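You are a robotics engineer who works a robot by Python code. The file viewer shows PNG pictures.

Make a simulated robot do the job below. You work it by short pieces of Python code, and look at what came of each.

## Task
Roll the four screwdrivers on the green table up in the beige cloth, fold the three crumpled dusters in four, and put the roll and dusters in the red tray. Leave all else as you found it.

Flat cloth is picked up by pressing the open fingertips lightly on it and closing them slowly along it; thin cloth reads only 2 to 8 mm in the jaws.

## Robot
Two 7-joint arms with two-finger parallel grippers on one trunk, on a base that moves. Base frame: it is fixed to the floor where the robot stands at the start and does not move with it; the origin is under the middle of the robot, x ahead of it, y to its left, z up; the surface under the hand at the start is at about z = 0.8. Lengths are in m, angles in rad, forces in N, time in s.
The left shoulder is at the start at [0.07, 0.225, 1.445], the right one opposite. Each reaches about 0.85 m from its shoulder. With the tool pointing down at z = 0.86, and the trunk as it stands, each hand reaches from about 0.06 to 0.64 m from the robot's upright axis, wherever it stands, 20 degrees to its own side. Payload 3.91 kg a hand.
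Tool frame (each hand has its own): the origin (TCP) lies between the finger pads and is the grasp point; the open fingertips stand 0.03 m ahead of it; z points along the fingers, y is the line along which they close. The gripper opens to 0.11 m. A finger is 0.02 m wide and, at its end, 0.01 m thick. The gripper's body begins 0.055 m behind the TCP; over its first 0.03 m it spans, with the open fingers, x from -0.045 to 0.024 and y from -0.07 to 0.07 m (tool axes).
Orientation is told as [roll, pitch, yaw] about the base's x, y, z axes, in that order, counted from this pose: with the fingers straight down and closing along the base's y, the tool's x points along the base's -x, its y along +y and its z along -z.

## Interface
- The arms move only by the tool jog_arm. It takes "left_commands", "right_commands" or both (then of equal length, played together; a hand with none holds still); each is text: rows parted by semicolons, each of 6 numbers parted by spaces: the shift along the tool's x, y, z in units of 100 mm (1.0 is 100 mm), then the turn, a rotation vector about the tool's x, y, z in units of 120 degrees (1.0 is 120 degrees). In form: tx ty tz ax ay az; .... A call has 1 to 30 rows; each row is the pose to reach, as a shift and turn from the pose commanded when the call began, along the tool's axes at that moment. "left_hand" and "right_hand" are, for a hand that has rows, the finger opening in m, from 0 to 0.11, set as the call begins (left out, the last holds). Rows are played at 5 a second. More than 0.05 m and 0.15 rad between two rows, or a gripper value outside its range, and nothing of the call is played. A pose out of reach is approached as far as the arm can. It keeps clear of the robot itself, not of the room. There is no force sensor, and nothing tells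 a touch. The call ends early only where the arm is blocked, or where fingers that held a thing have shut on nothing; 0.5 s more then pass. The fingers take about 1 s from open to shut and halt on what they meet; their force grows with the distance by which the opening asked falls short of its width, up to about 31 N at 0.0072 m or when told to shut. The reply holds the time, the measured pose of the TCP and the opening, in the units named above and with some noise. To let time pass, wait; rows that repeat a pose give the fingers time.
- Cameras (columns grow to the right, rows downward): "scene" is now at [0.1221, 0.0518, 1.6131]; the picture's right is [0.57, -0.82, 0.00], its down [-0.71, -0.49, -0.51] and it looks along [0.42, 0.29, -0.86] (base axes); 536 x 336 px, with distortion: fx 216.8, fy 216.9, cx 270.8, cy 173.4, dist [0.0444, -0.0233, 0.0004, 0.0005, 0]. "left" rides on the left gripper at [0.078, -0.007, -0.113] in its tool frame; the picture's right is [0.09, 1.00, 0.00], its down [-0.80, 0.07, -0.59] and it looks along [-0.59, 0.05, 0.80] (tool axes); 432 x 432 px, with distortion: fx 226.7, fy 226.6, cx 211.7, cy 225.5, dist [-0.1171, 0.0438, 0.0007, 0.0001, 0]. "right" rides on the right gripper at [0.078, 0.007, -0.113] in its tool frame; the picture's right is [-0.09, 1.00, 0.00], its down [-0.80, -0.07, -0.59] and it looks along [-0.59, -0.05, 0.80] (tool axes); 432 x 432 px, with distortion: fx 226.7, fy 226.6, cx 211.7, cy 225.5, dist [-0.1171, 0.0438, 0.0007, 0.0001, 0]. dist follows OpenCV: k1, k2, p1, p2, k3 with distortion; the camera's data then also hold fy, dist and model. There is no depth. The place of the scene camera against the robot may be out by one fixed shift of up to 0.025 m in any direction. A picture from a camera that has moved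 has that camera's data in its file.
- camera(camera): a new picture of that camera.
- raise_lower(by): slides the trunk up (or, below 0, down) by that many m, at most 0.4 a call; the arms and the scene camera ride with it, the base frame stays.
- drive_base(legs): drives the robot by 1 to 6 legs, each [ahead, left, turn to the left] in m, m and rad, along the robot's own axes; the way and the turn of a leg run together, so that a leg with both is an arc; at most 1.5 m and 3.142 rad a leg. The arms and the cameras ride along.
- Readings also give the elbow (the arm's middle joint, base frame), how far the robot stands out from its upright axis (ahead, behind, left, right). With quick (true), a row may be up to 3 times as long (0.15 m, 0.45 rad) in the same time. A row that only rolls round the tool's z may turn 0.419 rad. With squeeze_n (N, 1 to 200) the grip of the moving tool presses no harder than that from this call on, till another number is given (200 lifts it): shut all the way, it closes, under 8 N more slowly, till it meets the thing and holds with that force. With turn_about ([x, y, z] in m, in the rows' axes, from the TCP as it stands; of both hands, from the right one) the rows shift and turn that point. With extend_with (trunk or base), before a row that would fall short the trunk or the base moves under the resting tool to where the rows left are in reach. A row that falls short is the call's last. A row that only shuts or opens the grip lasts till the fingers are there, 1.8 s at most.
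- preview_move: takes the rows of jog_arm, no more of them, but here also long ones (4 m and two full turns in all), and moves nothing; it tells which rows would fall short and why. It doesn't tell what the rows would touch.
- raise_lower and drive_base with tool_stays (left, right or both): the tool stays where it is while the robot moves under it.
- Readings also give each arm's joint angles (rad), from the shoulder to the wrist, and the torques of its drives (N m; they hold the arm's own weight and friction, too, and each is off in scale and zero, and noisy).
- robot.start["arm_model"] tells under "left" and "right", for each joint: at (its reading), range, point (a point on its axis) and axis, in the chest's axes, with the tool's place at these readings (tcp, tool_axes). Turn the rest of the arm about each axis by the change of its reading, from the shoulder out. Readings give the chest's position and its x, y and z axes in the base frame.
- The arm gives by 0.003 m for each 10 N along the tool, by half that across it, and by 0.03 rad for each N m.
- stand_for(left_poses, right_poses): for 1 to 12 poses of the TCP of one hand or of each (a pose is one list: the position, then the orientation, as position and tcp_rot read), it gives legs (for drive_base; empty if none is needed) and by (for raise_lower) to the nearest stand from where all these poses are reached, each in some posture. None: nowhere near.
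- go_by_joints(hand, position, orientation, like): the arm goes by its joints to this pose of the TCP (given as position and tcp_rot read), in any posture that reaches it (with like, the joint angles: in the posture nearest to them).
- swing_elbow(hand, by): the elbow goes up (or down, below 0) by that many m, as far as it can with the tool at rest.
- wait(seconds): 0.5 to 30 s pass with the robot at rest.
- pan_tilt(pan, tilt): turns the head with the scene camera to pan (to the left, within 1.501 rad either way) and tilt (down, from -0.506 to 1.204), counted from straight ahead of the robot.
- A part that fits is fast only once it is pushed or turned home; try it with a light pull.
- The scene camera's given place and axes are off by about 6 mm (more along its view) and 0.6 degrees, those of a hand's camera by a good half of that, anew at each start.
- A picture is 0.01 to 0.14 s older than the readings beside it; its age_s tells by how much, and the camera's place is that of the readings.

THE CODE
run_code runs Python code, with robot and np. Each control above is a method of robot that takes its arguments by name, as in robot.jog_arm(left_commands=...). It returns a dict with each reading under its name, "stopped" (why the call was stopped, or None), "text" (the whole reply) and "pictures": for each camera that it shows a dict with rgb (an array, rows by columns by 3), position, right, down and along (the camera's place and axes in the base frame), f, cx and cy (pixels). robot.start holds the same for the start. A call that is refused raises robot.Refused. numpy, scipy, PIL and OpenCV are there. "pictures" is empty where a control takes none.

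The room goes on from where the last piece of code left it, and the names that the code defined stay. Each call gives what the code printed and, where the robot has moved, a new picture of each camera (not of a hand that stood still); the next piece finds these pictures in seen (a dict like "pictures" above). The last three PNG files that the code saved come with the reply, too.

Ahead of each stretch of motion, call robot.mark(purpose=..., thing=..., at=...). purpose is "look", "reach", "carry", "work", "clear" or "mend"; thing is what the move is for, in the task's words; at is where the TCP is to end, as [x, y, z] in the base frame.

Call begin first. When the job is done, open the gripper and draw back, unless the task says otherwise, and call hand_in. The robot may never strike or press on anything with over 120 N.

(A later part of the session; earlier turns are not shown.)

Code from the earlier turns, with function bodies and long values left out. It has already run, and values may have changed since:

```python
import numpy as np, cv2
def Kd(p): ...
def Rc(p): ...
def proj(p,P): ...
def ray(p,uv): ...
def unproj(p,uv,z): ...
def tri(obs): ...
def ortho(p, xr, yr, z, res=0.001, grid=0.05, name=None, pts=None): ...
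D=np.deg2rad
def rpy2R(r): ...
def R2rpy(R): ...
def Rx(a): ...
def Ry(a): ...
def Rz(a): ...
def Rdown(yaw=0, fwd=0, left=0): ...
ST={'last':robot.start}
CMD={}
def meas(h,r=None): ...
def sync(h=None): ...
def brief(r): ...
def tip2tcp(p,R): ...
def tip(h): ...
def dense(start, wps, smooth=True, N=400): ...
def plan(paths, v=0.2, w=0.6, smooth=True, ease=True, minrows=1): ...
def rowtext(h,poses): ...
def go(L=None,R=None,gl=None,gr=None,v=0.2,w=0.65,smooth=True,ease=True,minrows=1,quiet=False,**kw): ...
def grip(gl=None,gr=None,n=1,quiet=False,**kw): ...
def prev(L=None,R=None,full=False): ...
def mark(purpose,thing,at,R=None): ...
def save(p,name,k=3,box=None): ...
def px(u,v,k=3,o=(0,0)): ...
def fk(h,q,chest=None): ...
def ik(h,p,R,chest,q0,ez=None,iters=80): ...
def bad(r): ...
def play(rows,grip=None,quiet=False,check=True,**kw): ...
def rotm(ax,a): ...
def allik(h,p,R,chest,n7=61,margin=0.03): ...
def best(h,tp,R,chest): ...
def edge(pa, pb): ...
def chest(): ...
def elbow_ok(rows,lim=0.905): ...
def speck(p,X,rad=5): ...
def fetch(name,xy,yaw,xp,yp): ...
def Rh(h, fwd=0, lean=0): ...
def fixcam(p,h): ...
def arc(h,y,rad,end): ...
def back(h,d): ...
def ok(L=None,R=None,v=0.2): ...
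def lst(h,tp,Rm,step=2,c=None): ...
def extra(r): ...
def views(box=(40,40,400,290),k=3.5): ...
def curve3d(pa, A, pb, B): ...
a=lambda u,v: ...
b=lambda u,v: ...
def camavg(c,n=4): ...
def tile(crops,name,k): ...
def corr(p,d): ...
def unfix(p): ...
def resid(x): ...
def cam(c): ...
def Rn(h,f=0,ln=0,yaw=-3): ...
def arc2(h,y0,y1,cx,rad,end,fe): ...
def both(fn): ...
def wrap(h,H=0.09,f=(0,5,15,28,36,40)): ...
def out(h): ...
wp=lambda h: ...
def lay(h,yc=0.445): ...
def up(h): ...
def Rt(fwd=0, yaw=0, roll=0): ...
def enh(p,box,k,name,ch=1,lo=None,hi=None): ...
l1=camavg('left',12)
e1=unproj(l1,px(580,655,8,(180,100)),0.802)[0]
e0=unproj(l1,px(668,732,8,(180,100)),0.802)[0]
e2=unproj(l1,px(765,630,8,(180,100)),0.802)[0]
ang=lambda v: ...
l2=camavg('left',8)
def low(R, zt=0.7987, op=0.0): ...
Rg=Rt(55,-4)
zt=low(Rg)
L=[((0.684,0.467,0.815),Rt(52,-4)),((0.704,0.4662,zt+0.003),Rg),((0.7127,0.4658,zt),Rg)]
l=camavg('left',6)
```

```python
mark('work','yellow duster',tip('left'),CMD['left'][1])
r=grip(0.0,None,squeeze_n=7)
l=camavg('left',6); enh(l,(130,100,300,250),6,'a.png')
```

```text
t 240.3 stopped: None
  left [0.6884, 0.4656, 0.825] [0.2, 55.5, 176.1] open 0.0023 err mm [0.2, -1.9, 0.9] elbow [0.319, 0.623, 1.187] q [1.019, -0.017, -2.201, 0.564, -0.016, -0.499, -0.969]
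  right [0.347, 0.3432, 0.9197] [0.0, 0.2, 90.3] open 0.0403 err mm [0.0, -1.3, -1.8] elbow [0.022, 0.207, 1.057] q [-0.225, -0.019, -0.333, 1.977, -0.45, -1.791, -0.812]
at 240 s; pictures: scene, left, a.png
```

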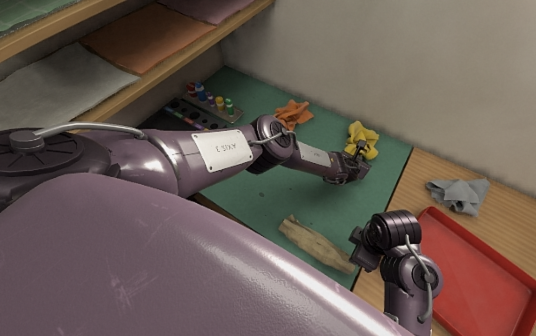

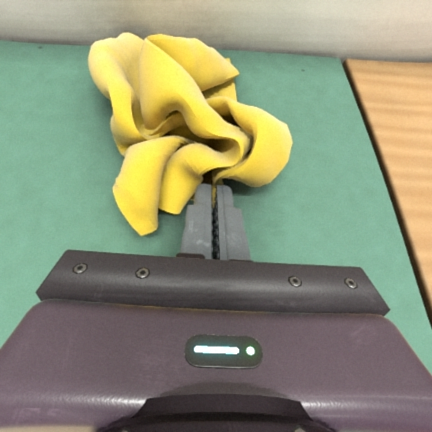

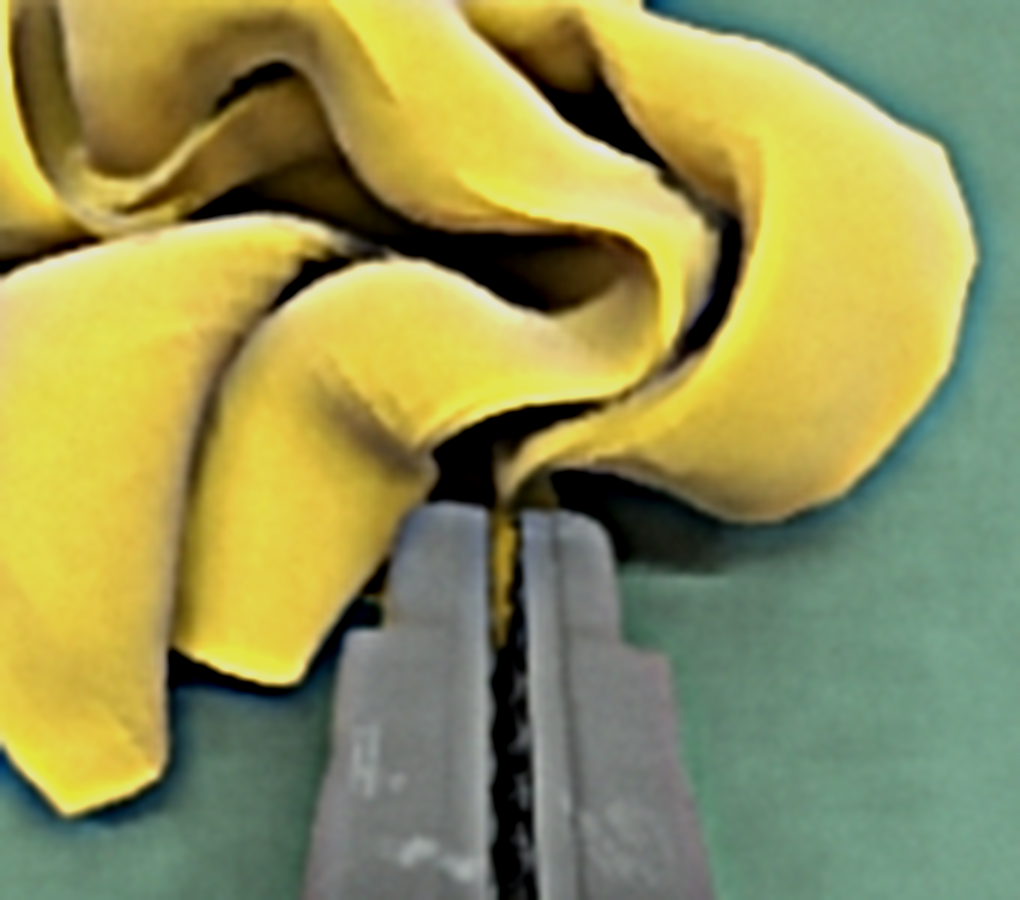

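```python
L=[((0.69,0.467,0.813),Rt(55,-4)),((0.60,0.485,0.835),Rt(50,-10)),((0.51,0.53,0.845),Rt(45,-22))]
print(ok(L)); rows=plan({'left':L},0.2); print(len(rows['left']),elbow_ok(rows['left'][::2]))
mark('work','yellow duster',L[-1][0],L[-1][1])
grip(0.0,None,squeeze_n=22,quiet=True)
go(L,v=0.15)
l=camavg('left',6); save(l,'a.png',3.5,(60,0,400,260)); s=camavg('scene'); ortho(s,(0.4,0.92),(0.25,0.85),0.81,0.0006,0.05,'b.png')
```

```text
OK
7 0.8513553497237389
t 243.5 stopped: None
  left [0.4906, 0.5374, 0.8652] [0.2, 45.0, 158.5] open 0.0021 err mm [0.3, -0.5, -1.0] elbow [0.279, 0.834, 1.248] q [1.152, 0.735, -2.171, 1.723, 0.173, -0.653, -1.538]
  right [0.3478, 0.3438, 0.9192] [0.0, 0.3, 90.3] open 0.0403 err mm [0.8, -0.7, -2.3] elbow [0.022, 0.207, 1.057] q [-0.225, -0.019, -0.333, 1.977, -0.45, -1.791, -0.812]
at 244 s; pictures: scene, left, a.png, b.png
```

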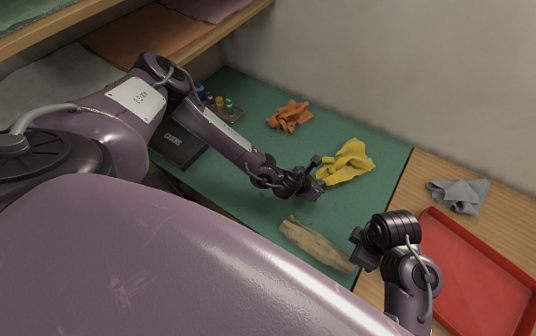

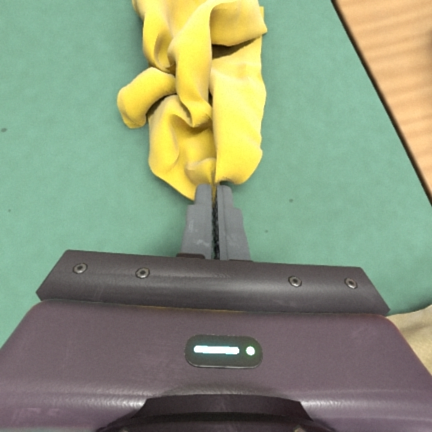

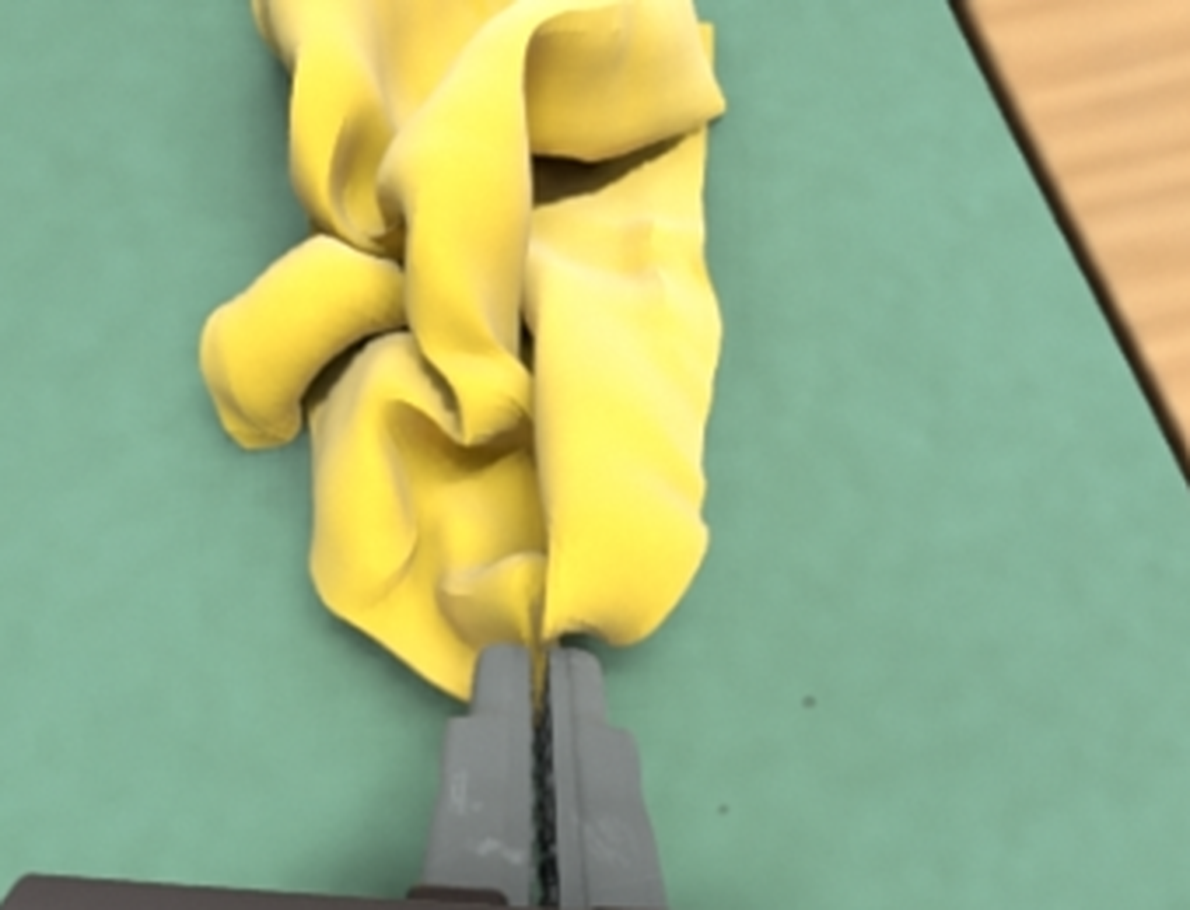

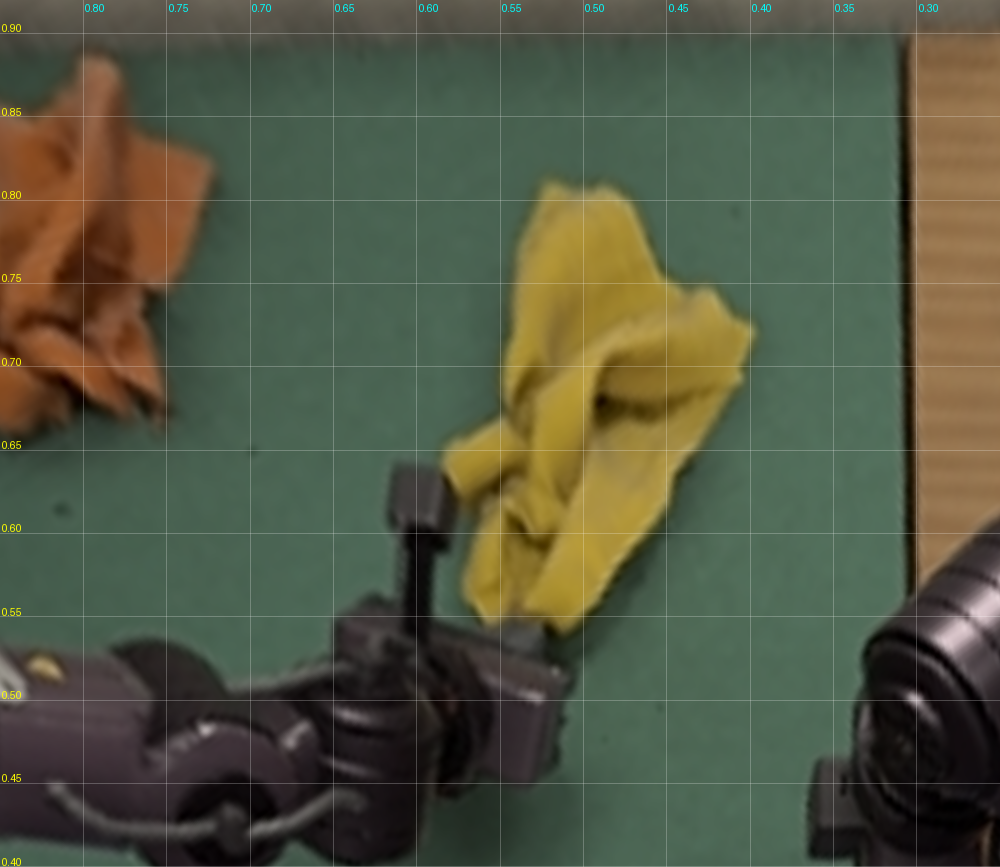

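```python
L=[((0.455,0.575,0.85),Rt(40,-25)),((0.405,0.645,0.86),Rt(32,-25))]
R=[((0.43,0.33,0.91),Rt(15,20,-45)),((0.54,0.37,0.895),Rt(35,45))]
print(ok(L,R)); rows=plan({'left':L},0.2); print(len(rows['left']),elbow_ok(rows['left'][::1]))
```

```text
OK
6 0.9208250778258281
at 244 s; pictures: scene
```

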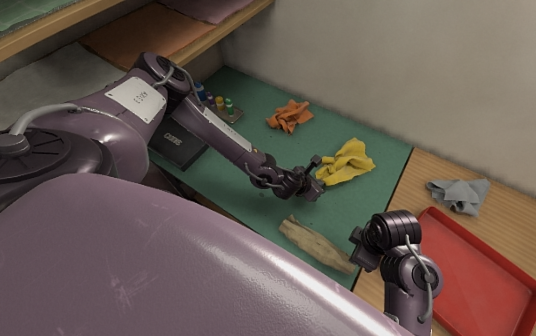

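```python
L=[((0.455,0.575,0.85),Rt(34,-18)),((0.405,0.640,0.86),Rt(22,-12))]
R=[((0.43,0.33,0.91),Rt(15,20,-45)),((0.545,0.37,0.895),Rt(35,45))]
print(ok(L,R)); rows=plan({'left':L},0.2); e=elbow_ok(rows['left'][::1]); print(e)
assert e<0.908
mark('work','yellow duster',L[-1][0],L[-1][1])
go(L,R,gr=0.03,v=0.2,w=0.7)
r=camavg('right',6); r1=r; save(r,'a.png',3.5,(40,0,380,260)); s=camavg('scene'); ortho(s,(0.35,0.87),(0.25,0.85),0.81,0.0006,0.05,'b.png')
```

```text
OK
0.9063377284964522
t 247.9 stopped: None
  left [0.394, 0.6416, 0.8872] [-0.1, 21.8, 168.2] open 0.0021 err mm [-0.0, -0.7, -0.6] elbow [0.216, 0.901, 1.295] q [1.246, 1.079, -2.059, 2.023, -0.51, -0.648, -1.162]
  right [0.533, 0.357, 0.9183] [0.0, 35.1, -135.0] open 0.0301 err mm [0.2, -0.8, -1.3] elbow [0.171, 0.09, 1.091] q [0.304, 0.391, -0.51, 1.571, -0.86, -0.747, -2.457]
at 248 s; pictures: scene, right, left, a.png, b.png
```

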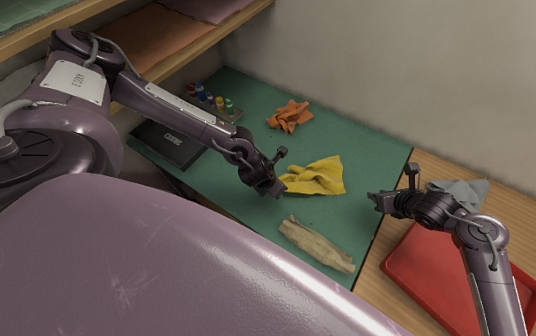

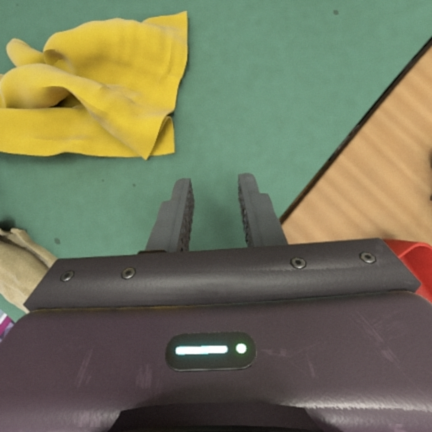

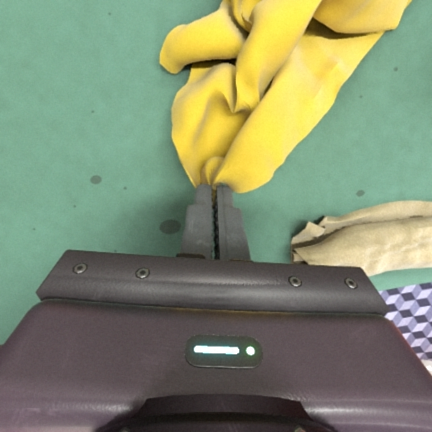

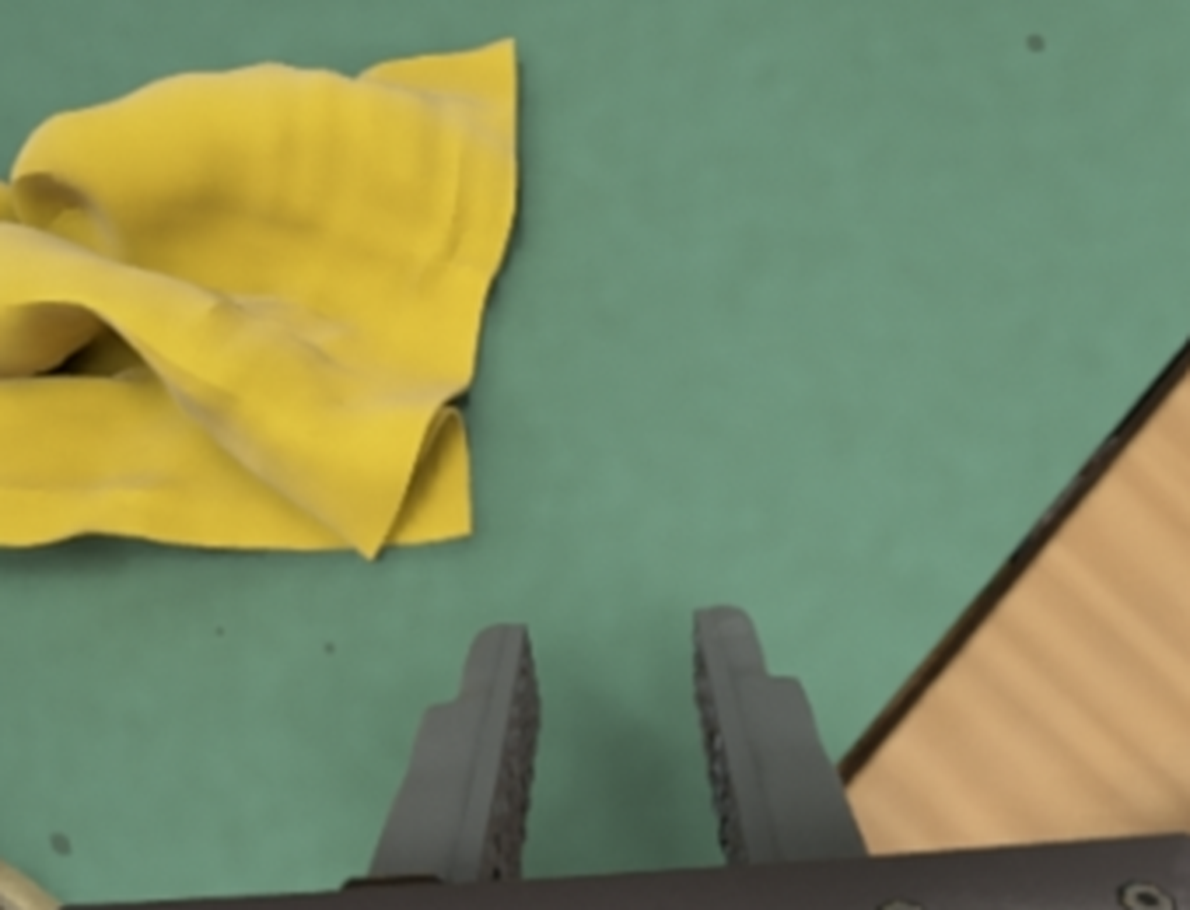

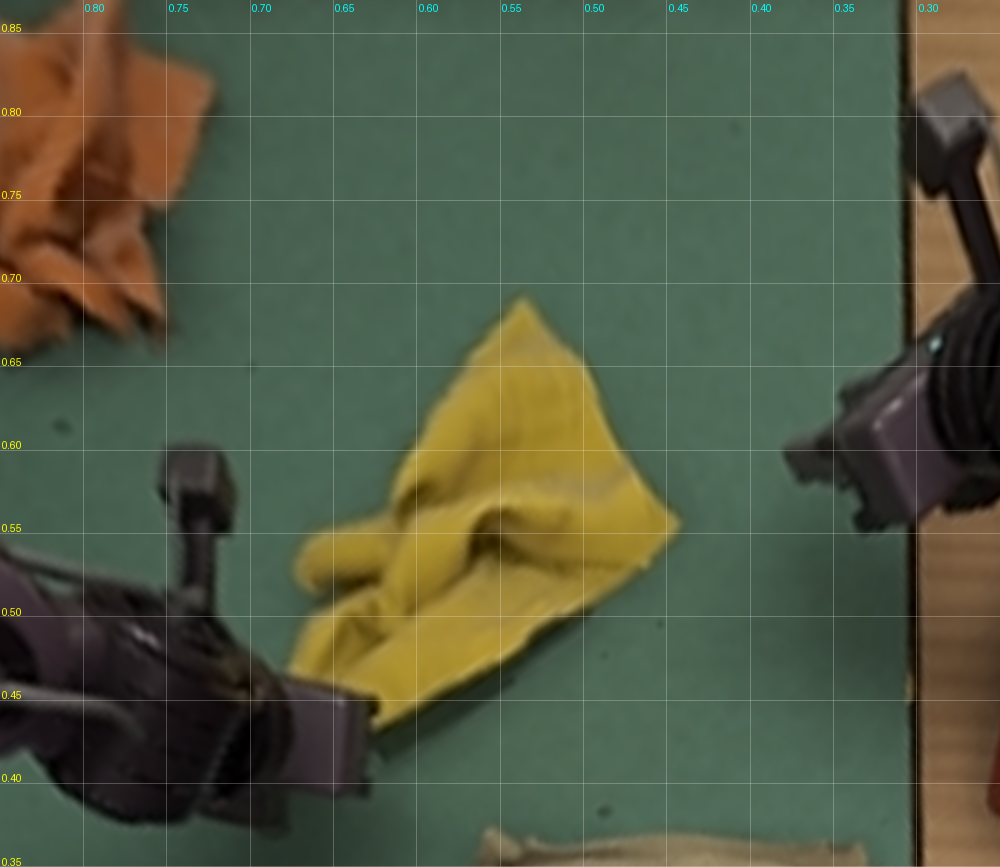

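```python
ortho(r1,(0.49,0.62),(0.40,0.53),0.802,0.00015,0.01,'a.png')
P=lambda u,v,z=0.802:unproj(r1,px(u,v,3.5,(40,0)),z)[0]
c2=P(471,534); print(c2,ang(P(390,545)-c2),ang(P(466,425)-c2),P(373,560,0.81),P(440,405,0.81),P(515,38))
l=camavg('left',6); enh(l,(130,100,300,250),6,'b.png')
```

```text
[0.55411456 0.44157834 0.802     ] 136.77693172336438 44.05796926497151 [0.5279288 0.4572386 0.81     ] [0.57784116 0.47320391 0.81      ] [0.68871207 0.54132295 0.802     ]
at 248 s; pictures: a.png, b.png
```

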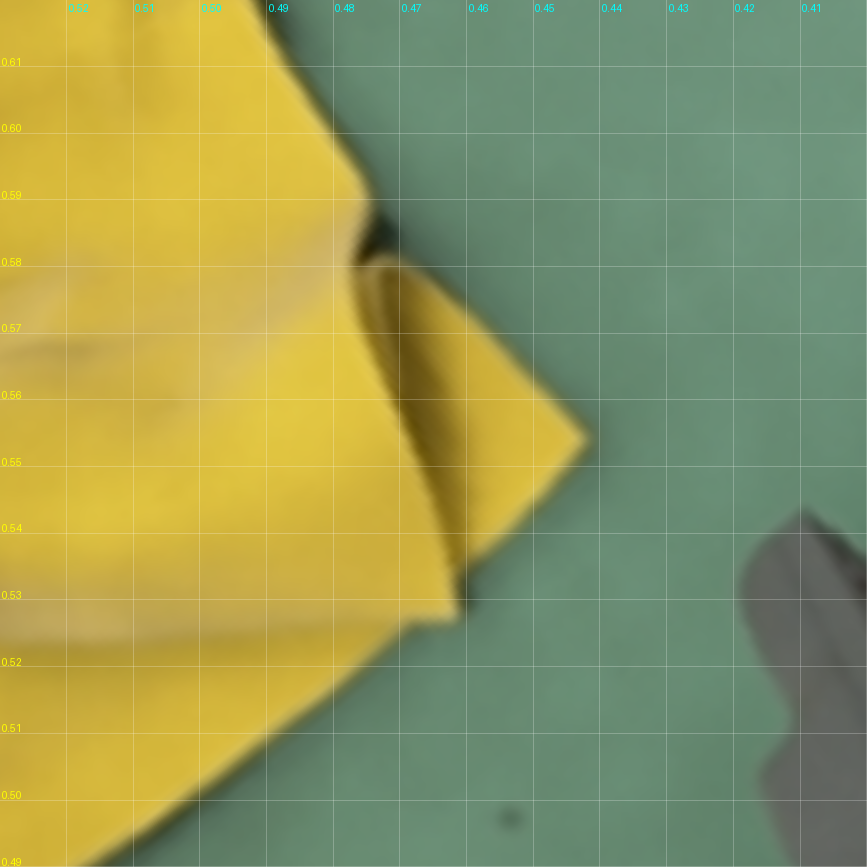

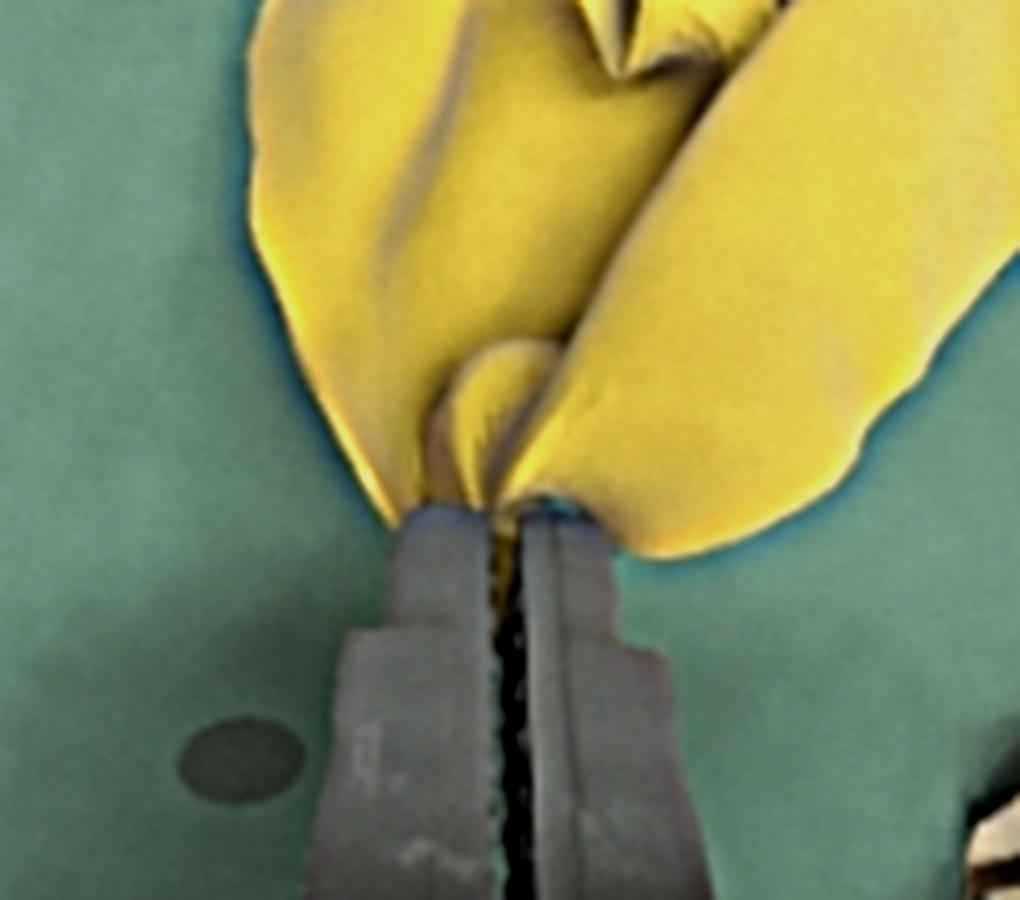

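```python
def corner_tip(c,head,tilt,inside=0.0125,zt=0.7987):
    R=Rt(tilt,head); d=np.array([np.cos(D(head)),np.sin(D(head)),0])
    p=np.array([c[0],c[1],0])+d*(inside+0.01*np.cos(D(tilt))); p[2]=low(R,zt)
    return p,R,d
for hd,tl in [(85,48),(75,48),(65,48),(85,40),(75,40)]:
    p,Rg,d=corner_tip(c2,hd,tl,0.012)
    R=[(p-0.02*d+[0,0,0.03],Rg),(p-0.004*d+[0,0,0.006],Rg),(p,Rg)]
    print(hd,tl,ok(None,R),best('right',p,Rg,chest()))
```

```text
85 48 OK m0.60 z1.19
75 48 OK m0.69 z1.19
65 48 OK m0.76 z1.17
85 40 OK m0.58 z1.20
75 40 OK m0.66 z1.20
at 248 s; pictures: scene
```

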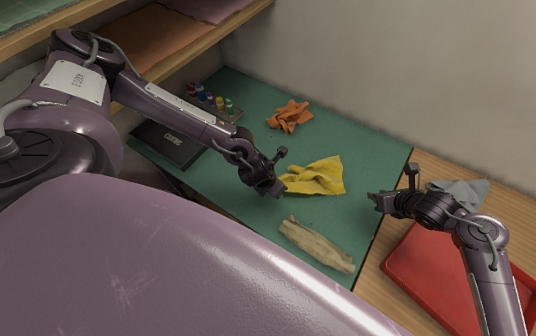

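```python
p,Rg,d=corner_tip(c2,86,48,0.012)
R=[(p-0.022*d+[0,0,0.03],Rt(46,80)),(p-0.004*d+[0,0,0.006],Rg),(p,Rg)]
mark('reach','yellow duster',p,Rg)
go(None,R,gr=0.028,v=0.1,w=0.6)
r=camavg('right',6); enh(r,(130,100,300,250),6,'a.png')
```

```text
t 250.0 stopped: None
  left [0.3932, 0.6414, 0.8876] [-0.2, 21.9, 168.1] open 0.0021 err mm [-0.8, -0.9, -0.2] elbow [0.216, 0.901, 1.295] q [1.246, 1.079, -2.059, 2.023, -0.51, -0.649, -1.162]
  right [0.5557, 0.4368, 0.8288] [0.6, 48.4, -93.1] open 0.0276 err mm [1.8, -1.2, 2.6] elbow [0.304, 0.179, 1.165] q [0.867, 0.115, -1.21, 0.496, -0.871, 0.333, -2.997]
at 250 s; pictures: scene, right, a.png
```

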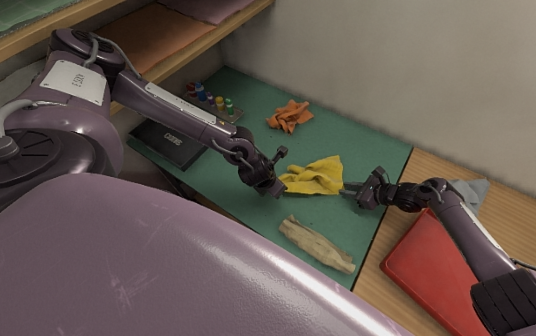

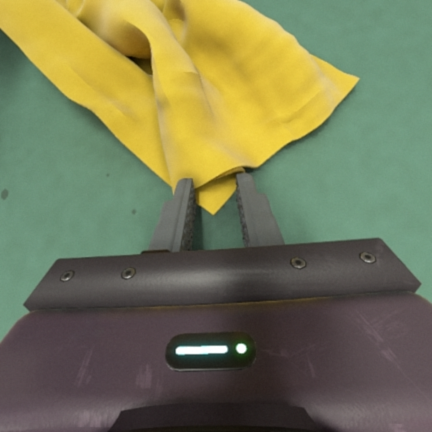

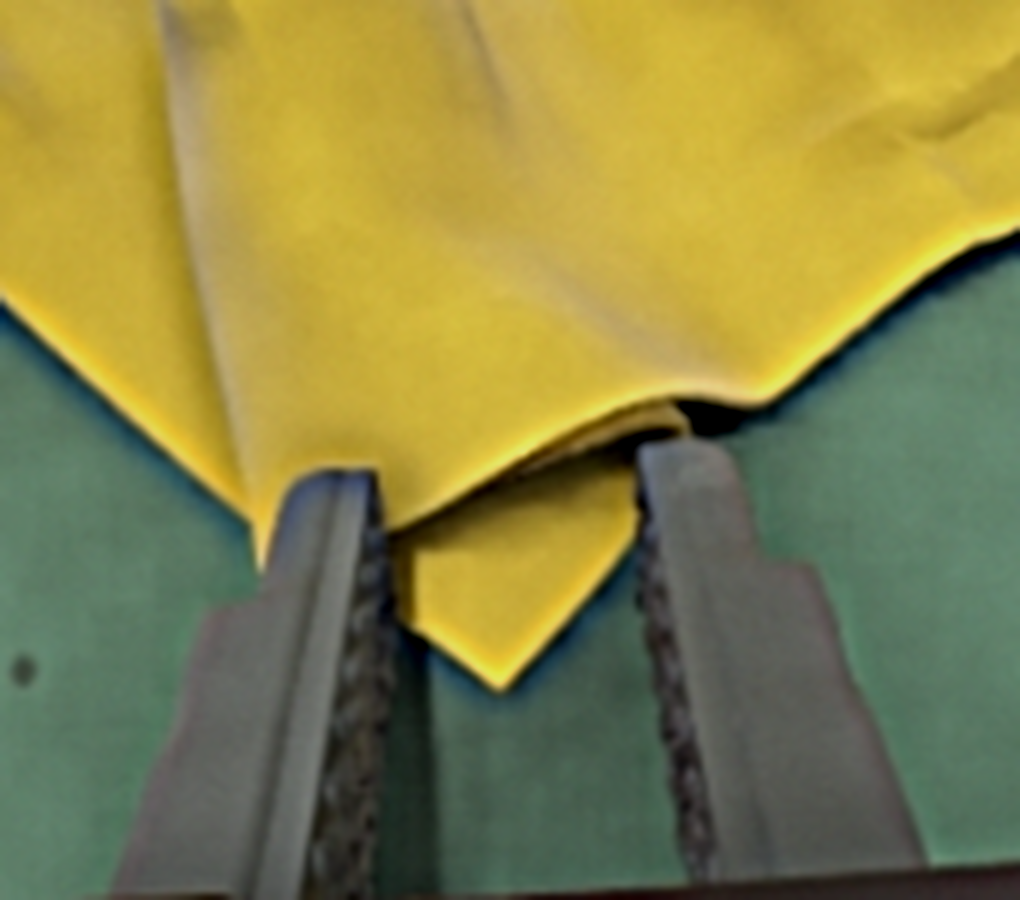

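```python
mark('work','yellow duster',tip('right'),CMD['right'][1])
r=grip(None,0.0,squeeze_n=7)
r=camavg('right',6); enh(r,(130,100,300,250),6,'a.png')
```

```text
t 252.4 stopped: None
  left [0.3935, 0.6417, 0.8875] [-0.1, 21.9, 168.1] open 0.0021 err mm [-0.5, -0.6, -0.3] elbow [0.216, 0.901, 1.295] q [1.246, 1.077, -2.058, 2.021, -0.513, -0.646, -1.161]
  right [0.5538, 0.4387, 0.8288] [0.0, 48.2, -93.1] open 0.0021 err mm [-0.1, 0.7, 2.6] elbow [0.305, 0.181, 1.166] q [0.873, 0.108, -1.218, 0.483, -0.878, 0.34, -2.995]
at 252 s; pictures: scene, right, a.png
```

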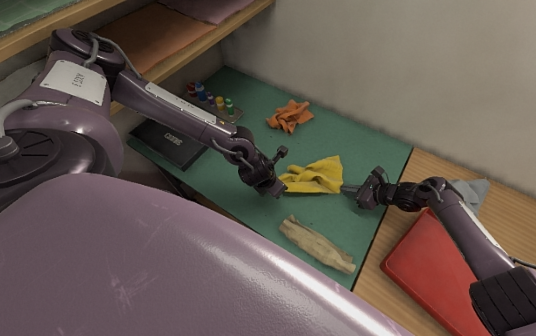

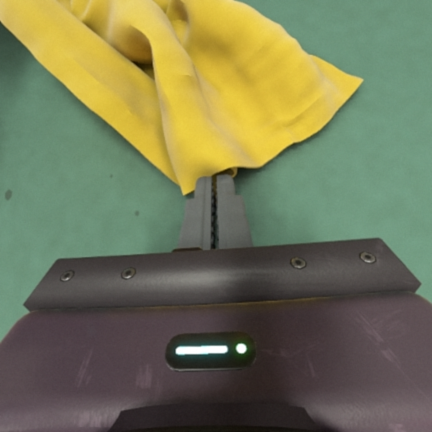

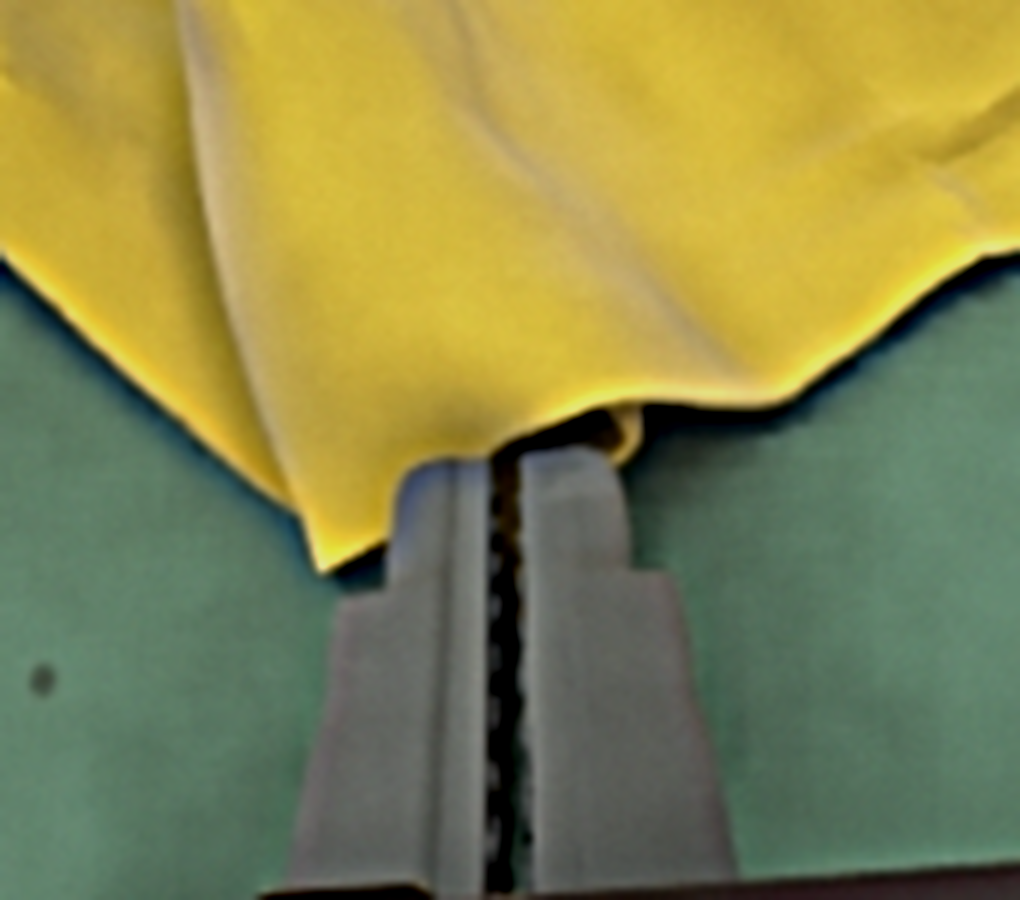

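```python
print(np.linalg.norm(tip('left')-tip('right')))
def lift(x,z,tl,yl,yr,hl,hr):
    L=[((0.43,0.635,0.90),Rt(30,-10)),((0.5*(x+0.44),yl+0.005,0.5*(z+0.9)),Rt((tl+30)/2,hl)),((x,yl,z),Rt(tl,hl))]
    R=[((0.535,0.42,0.86),Rt(48,70)),((0.5*(x+0.52),yr+0.01,0.5*(z+0.89)),Rt((tl+48)/2,(hr+60)/2)),((x,yr,z),Rt(tl,hr))]
    return L,R
for a in [(0.52,1.11,60,0.62,0.375,0,20),(0.52,1.11,70,0.62,0.375,0,20),(0.55,1.11,65,0.62,0.375,0,15),(0.50,1.11,55,0.60,0.355,0,20),(0.55,1.11,55,0.60,0.355,0,15),(0.55,1.11,55,0.60,0.355,8,15)]:
    L,R=lift(*a); rows=plan({'left':L},0.2)
    print(a,ok(L,R),np.round([elbow_ok([q]) for q in rows['left']],3))
```

```text
0.24051379034925652
(0.52, 1.11, 60, 0.62, 0.375, 0, 20) OK [0.91  0.917 0.916 0.916 0.919 0.921 0.925 0.925]
(0.52, 1.11, 70, 0.62, 0.375, 0, 20) OK [0.91  0.915 0.918 0.92  0.921 0.921 0.92  0.917 0.913]
(0.55, 1.11, 65, 0.62, 0.375, 0, 15) OK [0.91  0.916 0.918 0.916 0.916 0.916 0.918 0.919 0.917]
(0.5, 1.11, 55, 0.6, 0.355, 0, 20) OK [0.911 0.916 0.914 0.909 0.907 0.908 0.907 0.908]
(0.55, 1.11, 55, 0.6, 0.355, 0, 15) OK [0.911 0.914 0.913 0.908 0.9   0.9   0.9   0.898 0.898]
(0.55, 1.11, 55, 0.6, 0.355, 8, 15) OK [0.911 0.915 0.911 0.899 0.884 0.876 0.871 0.867 0.866]
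at 252 s; pictures: scene
```

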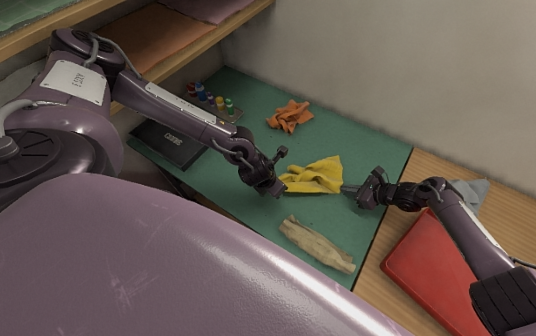

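```python
grip(0.0,0.0,squeeze_n=22,quiet=True)
L=[((0.425,0.64,0.865),Rt(24,-8)),((0.47,0.652,0.885),Rt(30,-4))]
R=[((0.545,0.445,0.835),Rt(48,80)),((0.505,0.415,0.885),Rt(45,55))]
rows=plan({'left':L},0.2); print(ok(L,R),np.round([elbow_ok([q]) for q in rows['left']],3))
mark('work','yellow duster',L[-1][0],L[-1][1])
go(L,R,v=0.15)
r=robot.drive_base(legs=[[0,-0.05,0]]); ST['last']=r; sync(); brief(r); print(chest(),tip('left'),tip('right'))
s=camavg('scene'); save(s,'a.png',5,(220,90,420,260))
```

```text
OK [0.906 0.902 0.902 0.902]
t 254.5 stopped: None
  left [0.4552, 0.6524, 0.9104] [-0.1, 30.2, 175.9] open 0.0021 err mm [0.2, -0.6, -0.6] elbow [0.22, 0.899, 1.299] q [1.274, 1.068, -2.021, 1.967, -0.435, -0.696, -1.108]
  right [0.4934, 0.3971, 0.905] [0.3, 45.2, -124.7] open 0.0 err mm [0.6, -0.5, -1.2] elbow [0.193, 0.027, 1.137] q [0.471, 0.649, -1.021, 1.653, -0.513, -0.375, -2.368]
t 256.0 stopped: None
  left [0.4552, 0.6001, 0.9111] [-0.3, 30.2, 175.9] open 0.0021 err mm [0.0, 0.0, 0.0] elbow [0.221, 0.849, 1.299] q [1.274, 1.068, -2.021, 1.967, -0.435, -0.698, -1.108]
  right [0.493, 0.345, 0.9046] [0.2, 45.3, -124.7] open 0.0 err mm [0.0, 0.0, 0.0] elbow [0.193, -0.023, 1.137] q [0.469, 0.649, -1.021, 1.653, -0.515, -0.372, -2.368]
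[0.005  0.3674 1.3541] [0.47026017 0.59917034 0.88517073] [0.50523483 0.36247449 0.88350613]
at 256 s; pictures: scene, right, left, a.png
```

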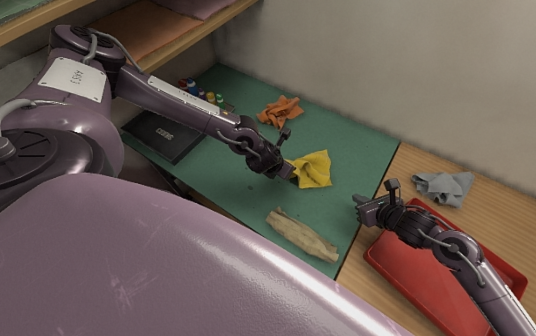

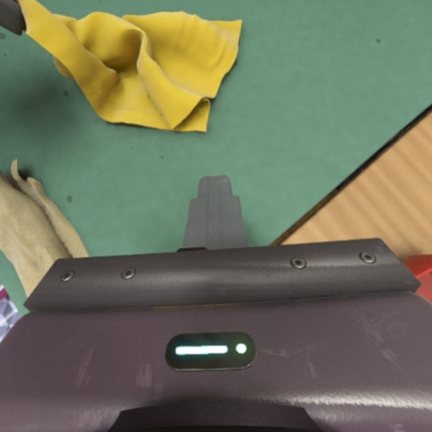

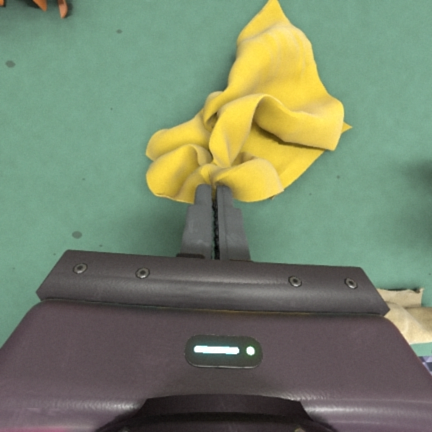

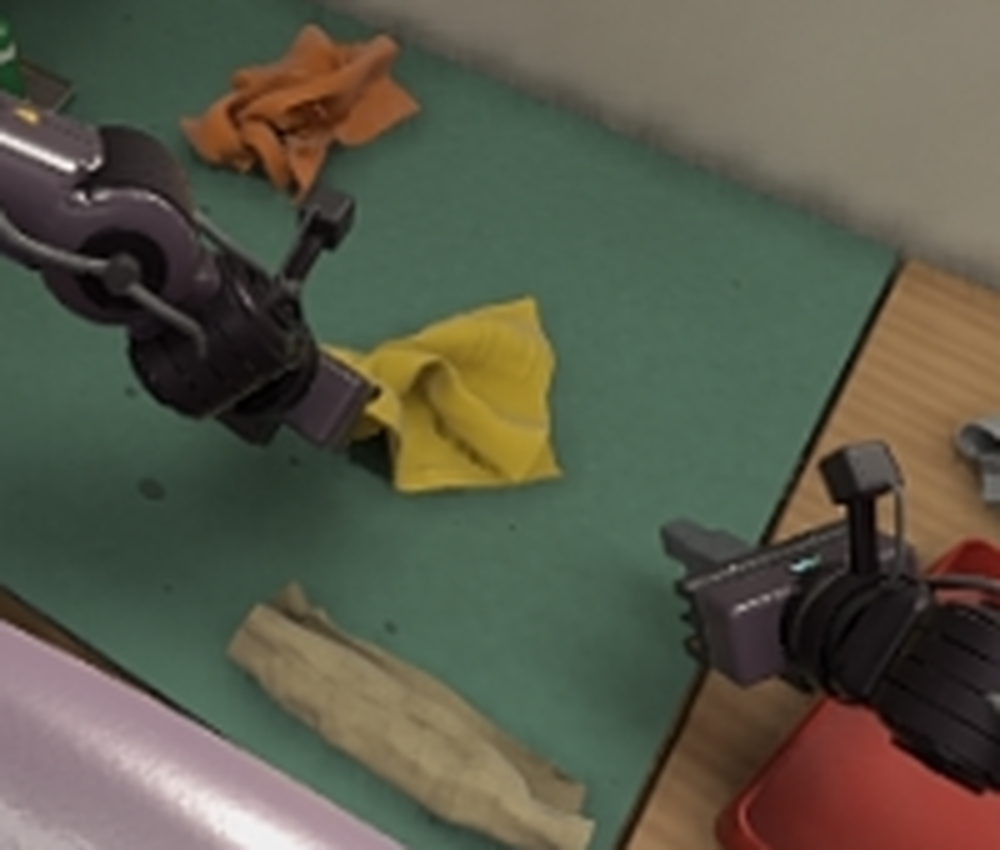

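```python
r1=camavg('right',6); l=camavg('left',6)
ortho(r1,(0.49,0.62),(0.40,0.53),0.802,0.00015,0.01,'a.png'); ortho(l,(0.44,0.72),(0.38,0.68),0.802,0.0003,0.02,'b.png')
for cz in [1.354,1.31,1.28]:
    c=np.r_[chest()[:2],cz]
    print(cz,[(hd,tl,best('right',np.array([0.553,0.449,0.80]),Rt(tl,hd),c)) for hd,tl in [(85,0),(85,8),(85,15),(70,8),(70,15)]])
```

```text
1.354 [(85, 0, '   --   '), (85, 8, 'm0.09 z1.17'), (85, 15, 'm0.17 z1.16'), (70, 8, 'm0.10 z1.15'), (70, 15, 'm0.22 z1.18')]
1.31 [(85, 0, 'm0.07 z1.13'), (85, 8, 'm0.13 z1.11'), (85, 15, 'm0.24 z1.22'), (70, 8, 'm0.18 z1.13'), (70, 15, 'm0.32 z1.17')]
1.28 [(85, 0, 'm0.08 z1.09'), (85, 8, 'm0.17 z1.14'), (85, 15, 'm0.31 z1.17'), (70, 8, 'm0.21 z1.14'), (70, 15, 'm0.36 z1.16')]
at 256 s; pictures: a.png, b.png
```

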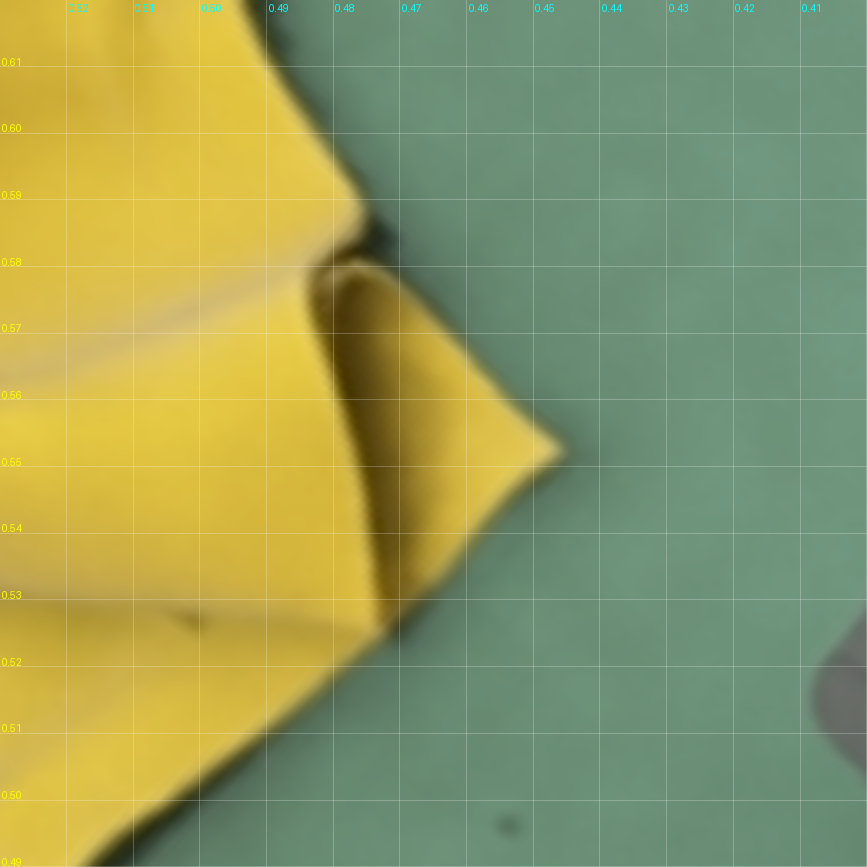

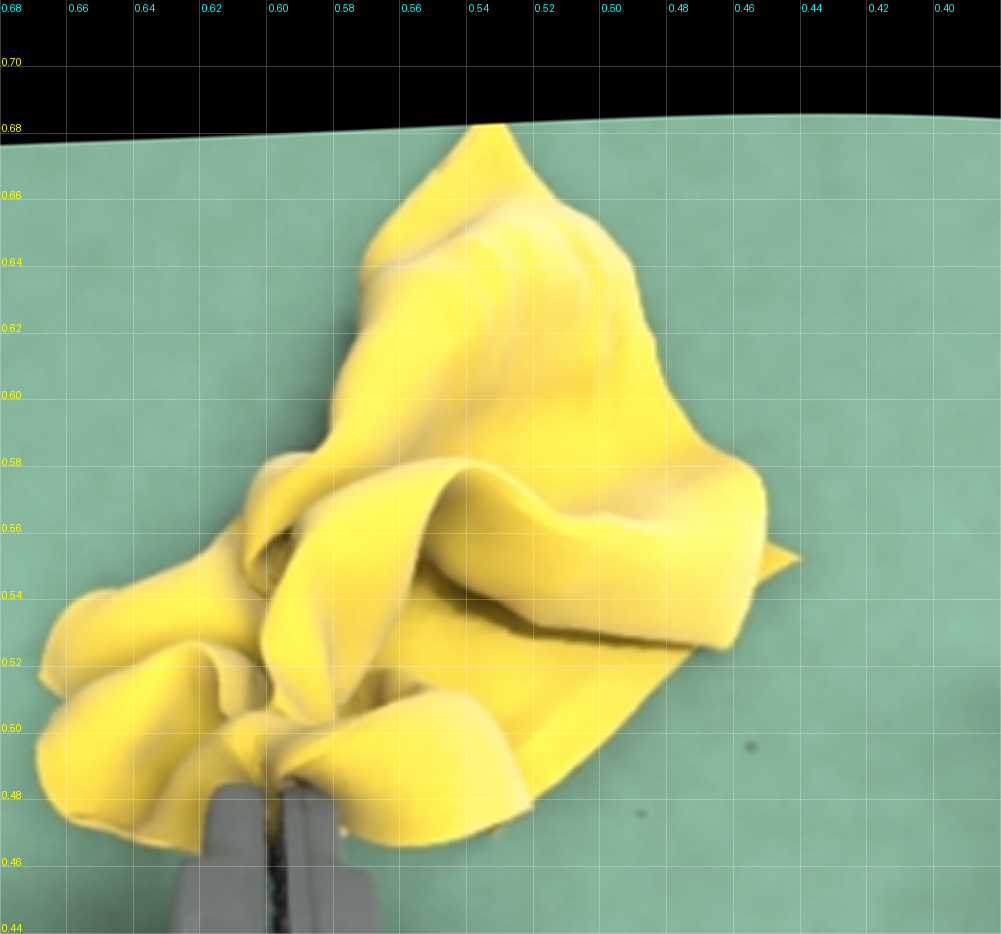

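```python
for cz in [1.31,1.28,1.25]:
    c=np.r_[chest()[:2],cz]; print(cz)
    _=lst('right',np.array([0.5525,0.453,0.799]),Rt(2,85),step=2,c=c)
for cz in [1.354,1.30,1.27]:
    c=np.r_[chest()[:2],cz]
    print(cz,[best(h,np.array([x,y,z]),Rt(tl,hd),c) for h,y,hd in [('left',0.60,-10),('right',0.35,15)] for x,z,tl in [(0.45,1.11,55),(0.52,1.11,55),(0.56,0.94,45),(0.41,0.82,45)]])
```

```text
1.31
   r [ 0.9  -0.33 -0.58  0.35 -0.74 -1.14  2.97] [0.3  0.25 1.15] 0.03
   r [ 0.8  -0.33 -0.49  0.49 -0.57 -1.26  2.77] [0.28 0.24 1.13] 0.07
   r [ 0.73 -0.34 -0.44  0.56 -0.37 -1.32  2.57] [0.27 0.25 1.12] 0.06
   r [ 0.68 -0.36 -0.42  0.63 -0.17 -1.36  2.38] [0.26 0.25 1.11] 0.04
1.28
   r [ 0.82 -0.31 -0.47  0.56 -0.78 -1.32  2.97] [0.29 0.24 1.1 ] 0.03
   r [ 0.74 -0.32 -0.43  0.66 -0.6  -1.4   2.77] [0.27 0.24 1.08] 0.08
   r [ 0.69 -0.34 -0.41  0.72 -0.39 -1.44  2.57] [0.26 0.25 1.08] 0.07
   r [ 0.65 -0.36 -0.42  0.75 -0.18 -1.46  2.38] [0.25 0.25 1.07] 0.05
   r [ 1.06 -0.35 -0.77  0.23 -1.04 -0.94 -2.97] [0.32 0.26 1.16] 0.03
1.25
   r [ 0.77 -0.32 -0.38  0.69 -0.82 -1.46  2.97] [0.28 0.24 1.06] 0.03
   r [ 0.7  -0.33 -0.37  0.79 -0.62 -1.52  2.77] [0.27 0.24 1.05] 0.07
   r [ 0.66 -0.34 -0.38  0.83 -0.41 -1.54  2.57] [0.26 0.25 1.04] 0.06
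   r [ 0.63 -0.35 -0.41  0.87 -0.19 -1.56  2.38] [0.25 0.25 1.04] 0.05
   r [ 1.12 -0.34 -0.87  0.28 -1.22 -0.86 -2.77] [0.33 0.25 1.14] 0.06
   r [ 0.95 -0.3  -0.55  0.48 -1.11 -1.22 -2.97] [0.31 0.24 1.1 ] 0.03
1.354 ['   --   ', 'm0.22 z1.07', 'm0.65 z1.18', 'm0.65 z1.23', 'm0.19 z1.13', 'm0.37 z1.29', 'm0.79 z1.20', 'm0.77 z1.12']
1.3 ['   --   ', 'm0.15 z1.01', 'm0.56 z1.04', 'm0.46 z1.21', 'm0.13 z1.01', 'm0.31 z1.43', 'm0.69 z1.21', 'm0.62 z1.07']
1.27 ['   --   ', 'm0.15 z0.98', 'm0.51 z1.01', 'm0.36 z1.17', 'm0.10 z1.46', 'm0.30 z1.40', 'm0.65 z1.11', 'm0.52 z1.05']
at 256 s; pictures: none, as the robot has not moved
```

```python
for tl in [8,12,16,20]:
    Rg=Rx(2)@Rt(tl,0)
    p=np.array([0.556,0.447,low(Rg)])
    R=[(p+[-0.004,-0.004,0.035],Rg),(p,Rg)]
    print(tl,best('right',p,Rg,chest()),ok(None,R))
print(Rg[:,1], Rg[:,2])
```

```text
8 m0.14 z1.15 OK
12 m0.20 z1.14 OK
16 m0.26 z1.14 OK
20 m0.31 z1.15 OK
[-1.15079156e-16 -9.99390827e-01 -3.48994967e-02] [ 0.34202014  0.0327948  -0.93912019]
at 256 s; pictures: scene
```

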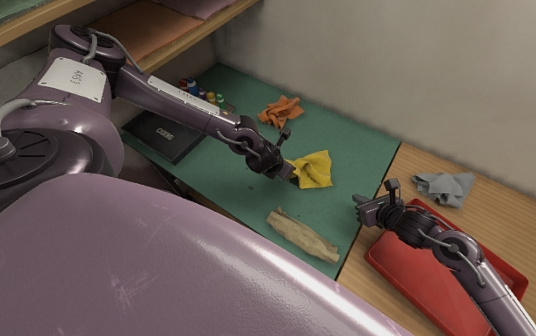

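```python
Rg=Rx(2)@Rt(8,0); p=np.array([0.554,0.447,low(Rg)])
R=[((0.54,0.42,0.86),Rt(18,14)),(p+[-0.002,-0.005,0.022],Rg),(p+[0,-0.001,0.008],Rg),(p,Rg)]
print(ok(None,R))
mark('mend','yellow duster',p,Rg)
go(None,R,gr=0.030,v=0.1,w=0.6)
r=camavg('right',6); enh(r,(130,100,300,250),6,'a.png')
```

```text
OK
t 259.3 stopped: None
  left [0.454, 0.6029, 0.911] [-0.1, 30.3, 176.0] open 0.0021 err mm [-1.2, 2.8, -0.1] elbow [0.22, 0.849, 1.299] q [1.274, 1.068, -2.021, 1.967, -0.433, -0.698, -1.108]
  right [0.5508, 0.4487, 0.8333] [-2.3, 8.1, 179.9] open 0.0299 err mm [1.0, 2.7, 3.5] elbow [0.279, 0.226, 1.153] q [0.754, -0.225, -0.784, 0.565, -0.637, -1.035, -1.794]
at 259 s; pictures: scene, right, a.png
```

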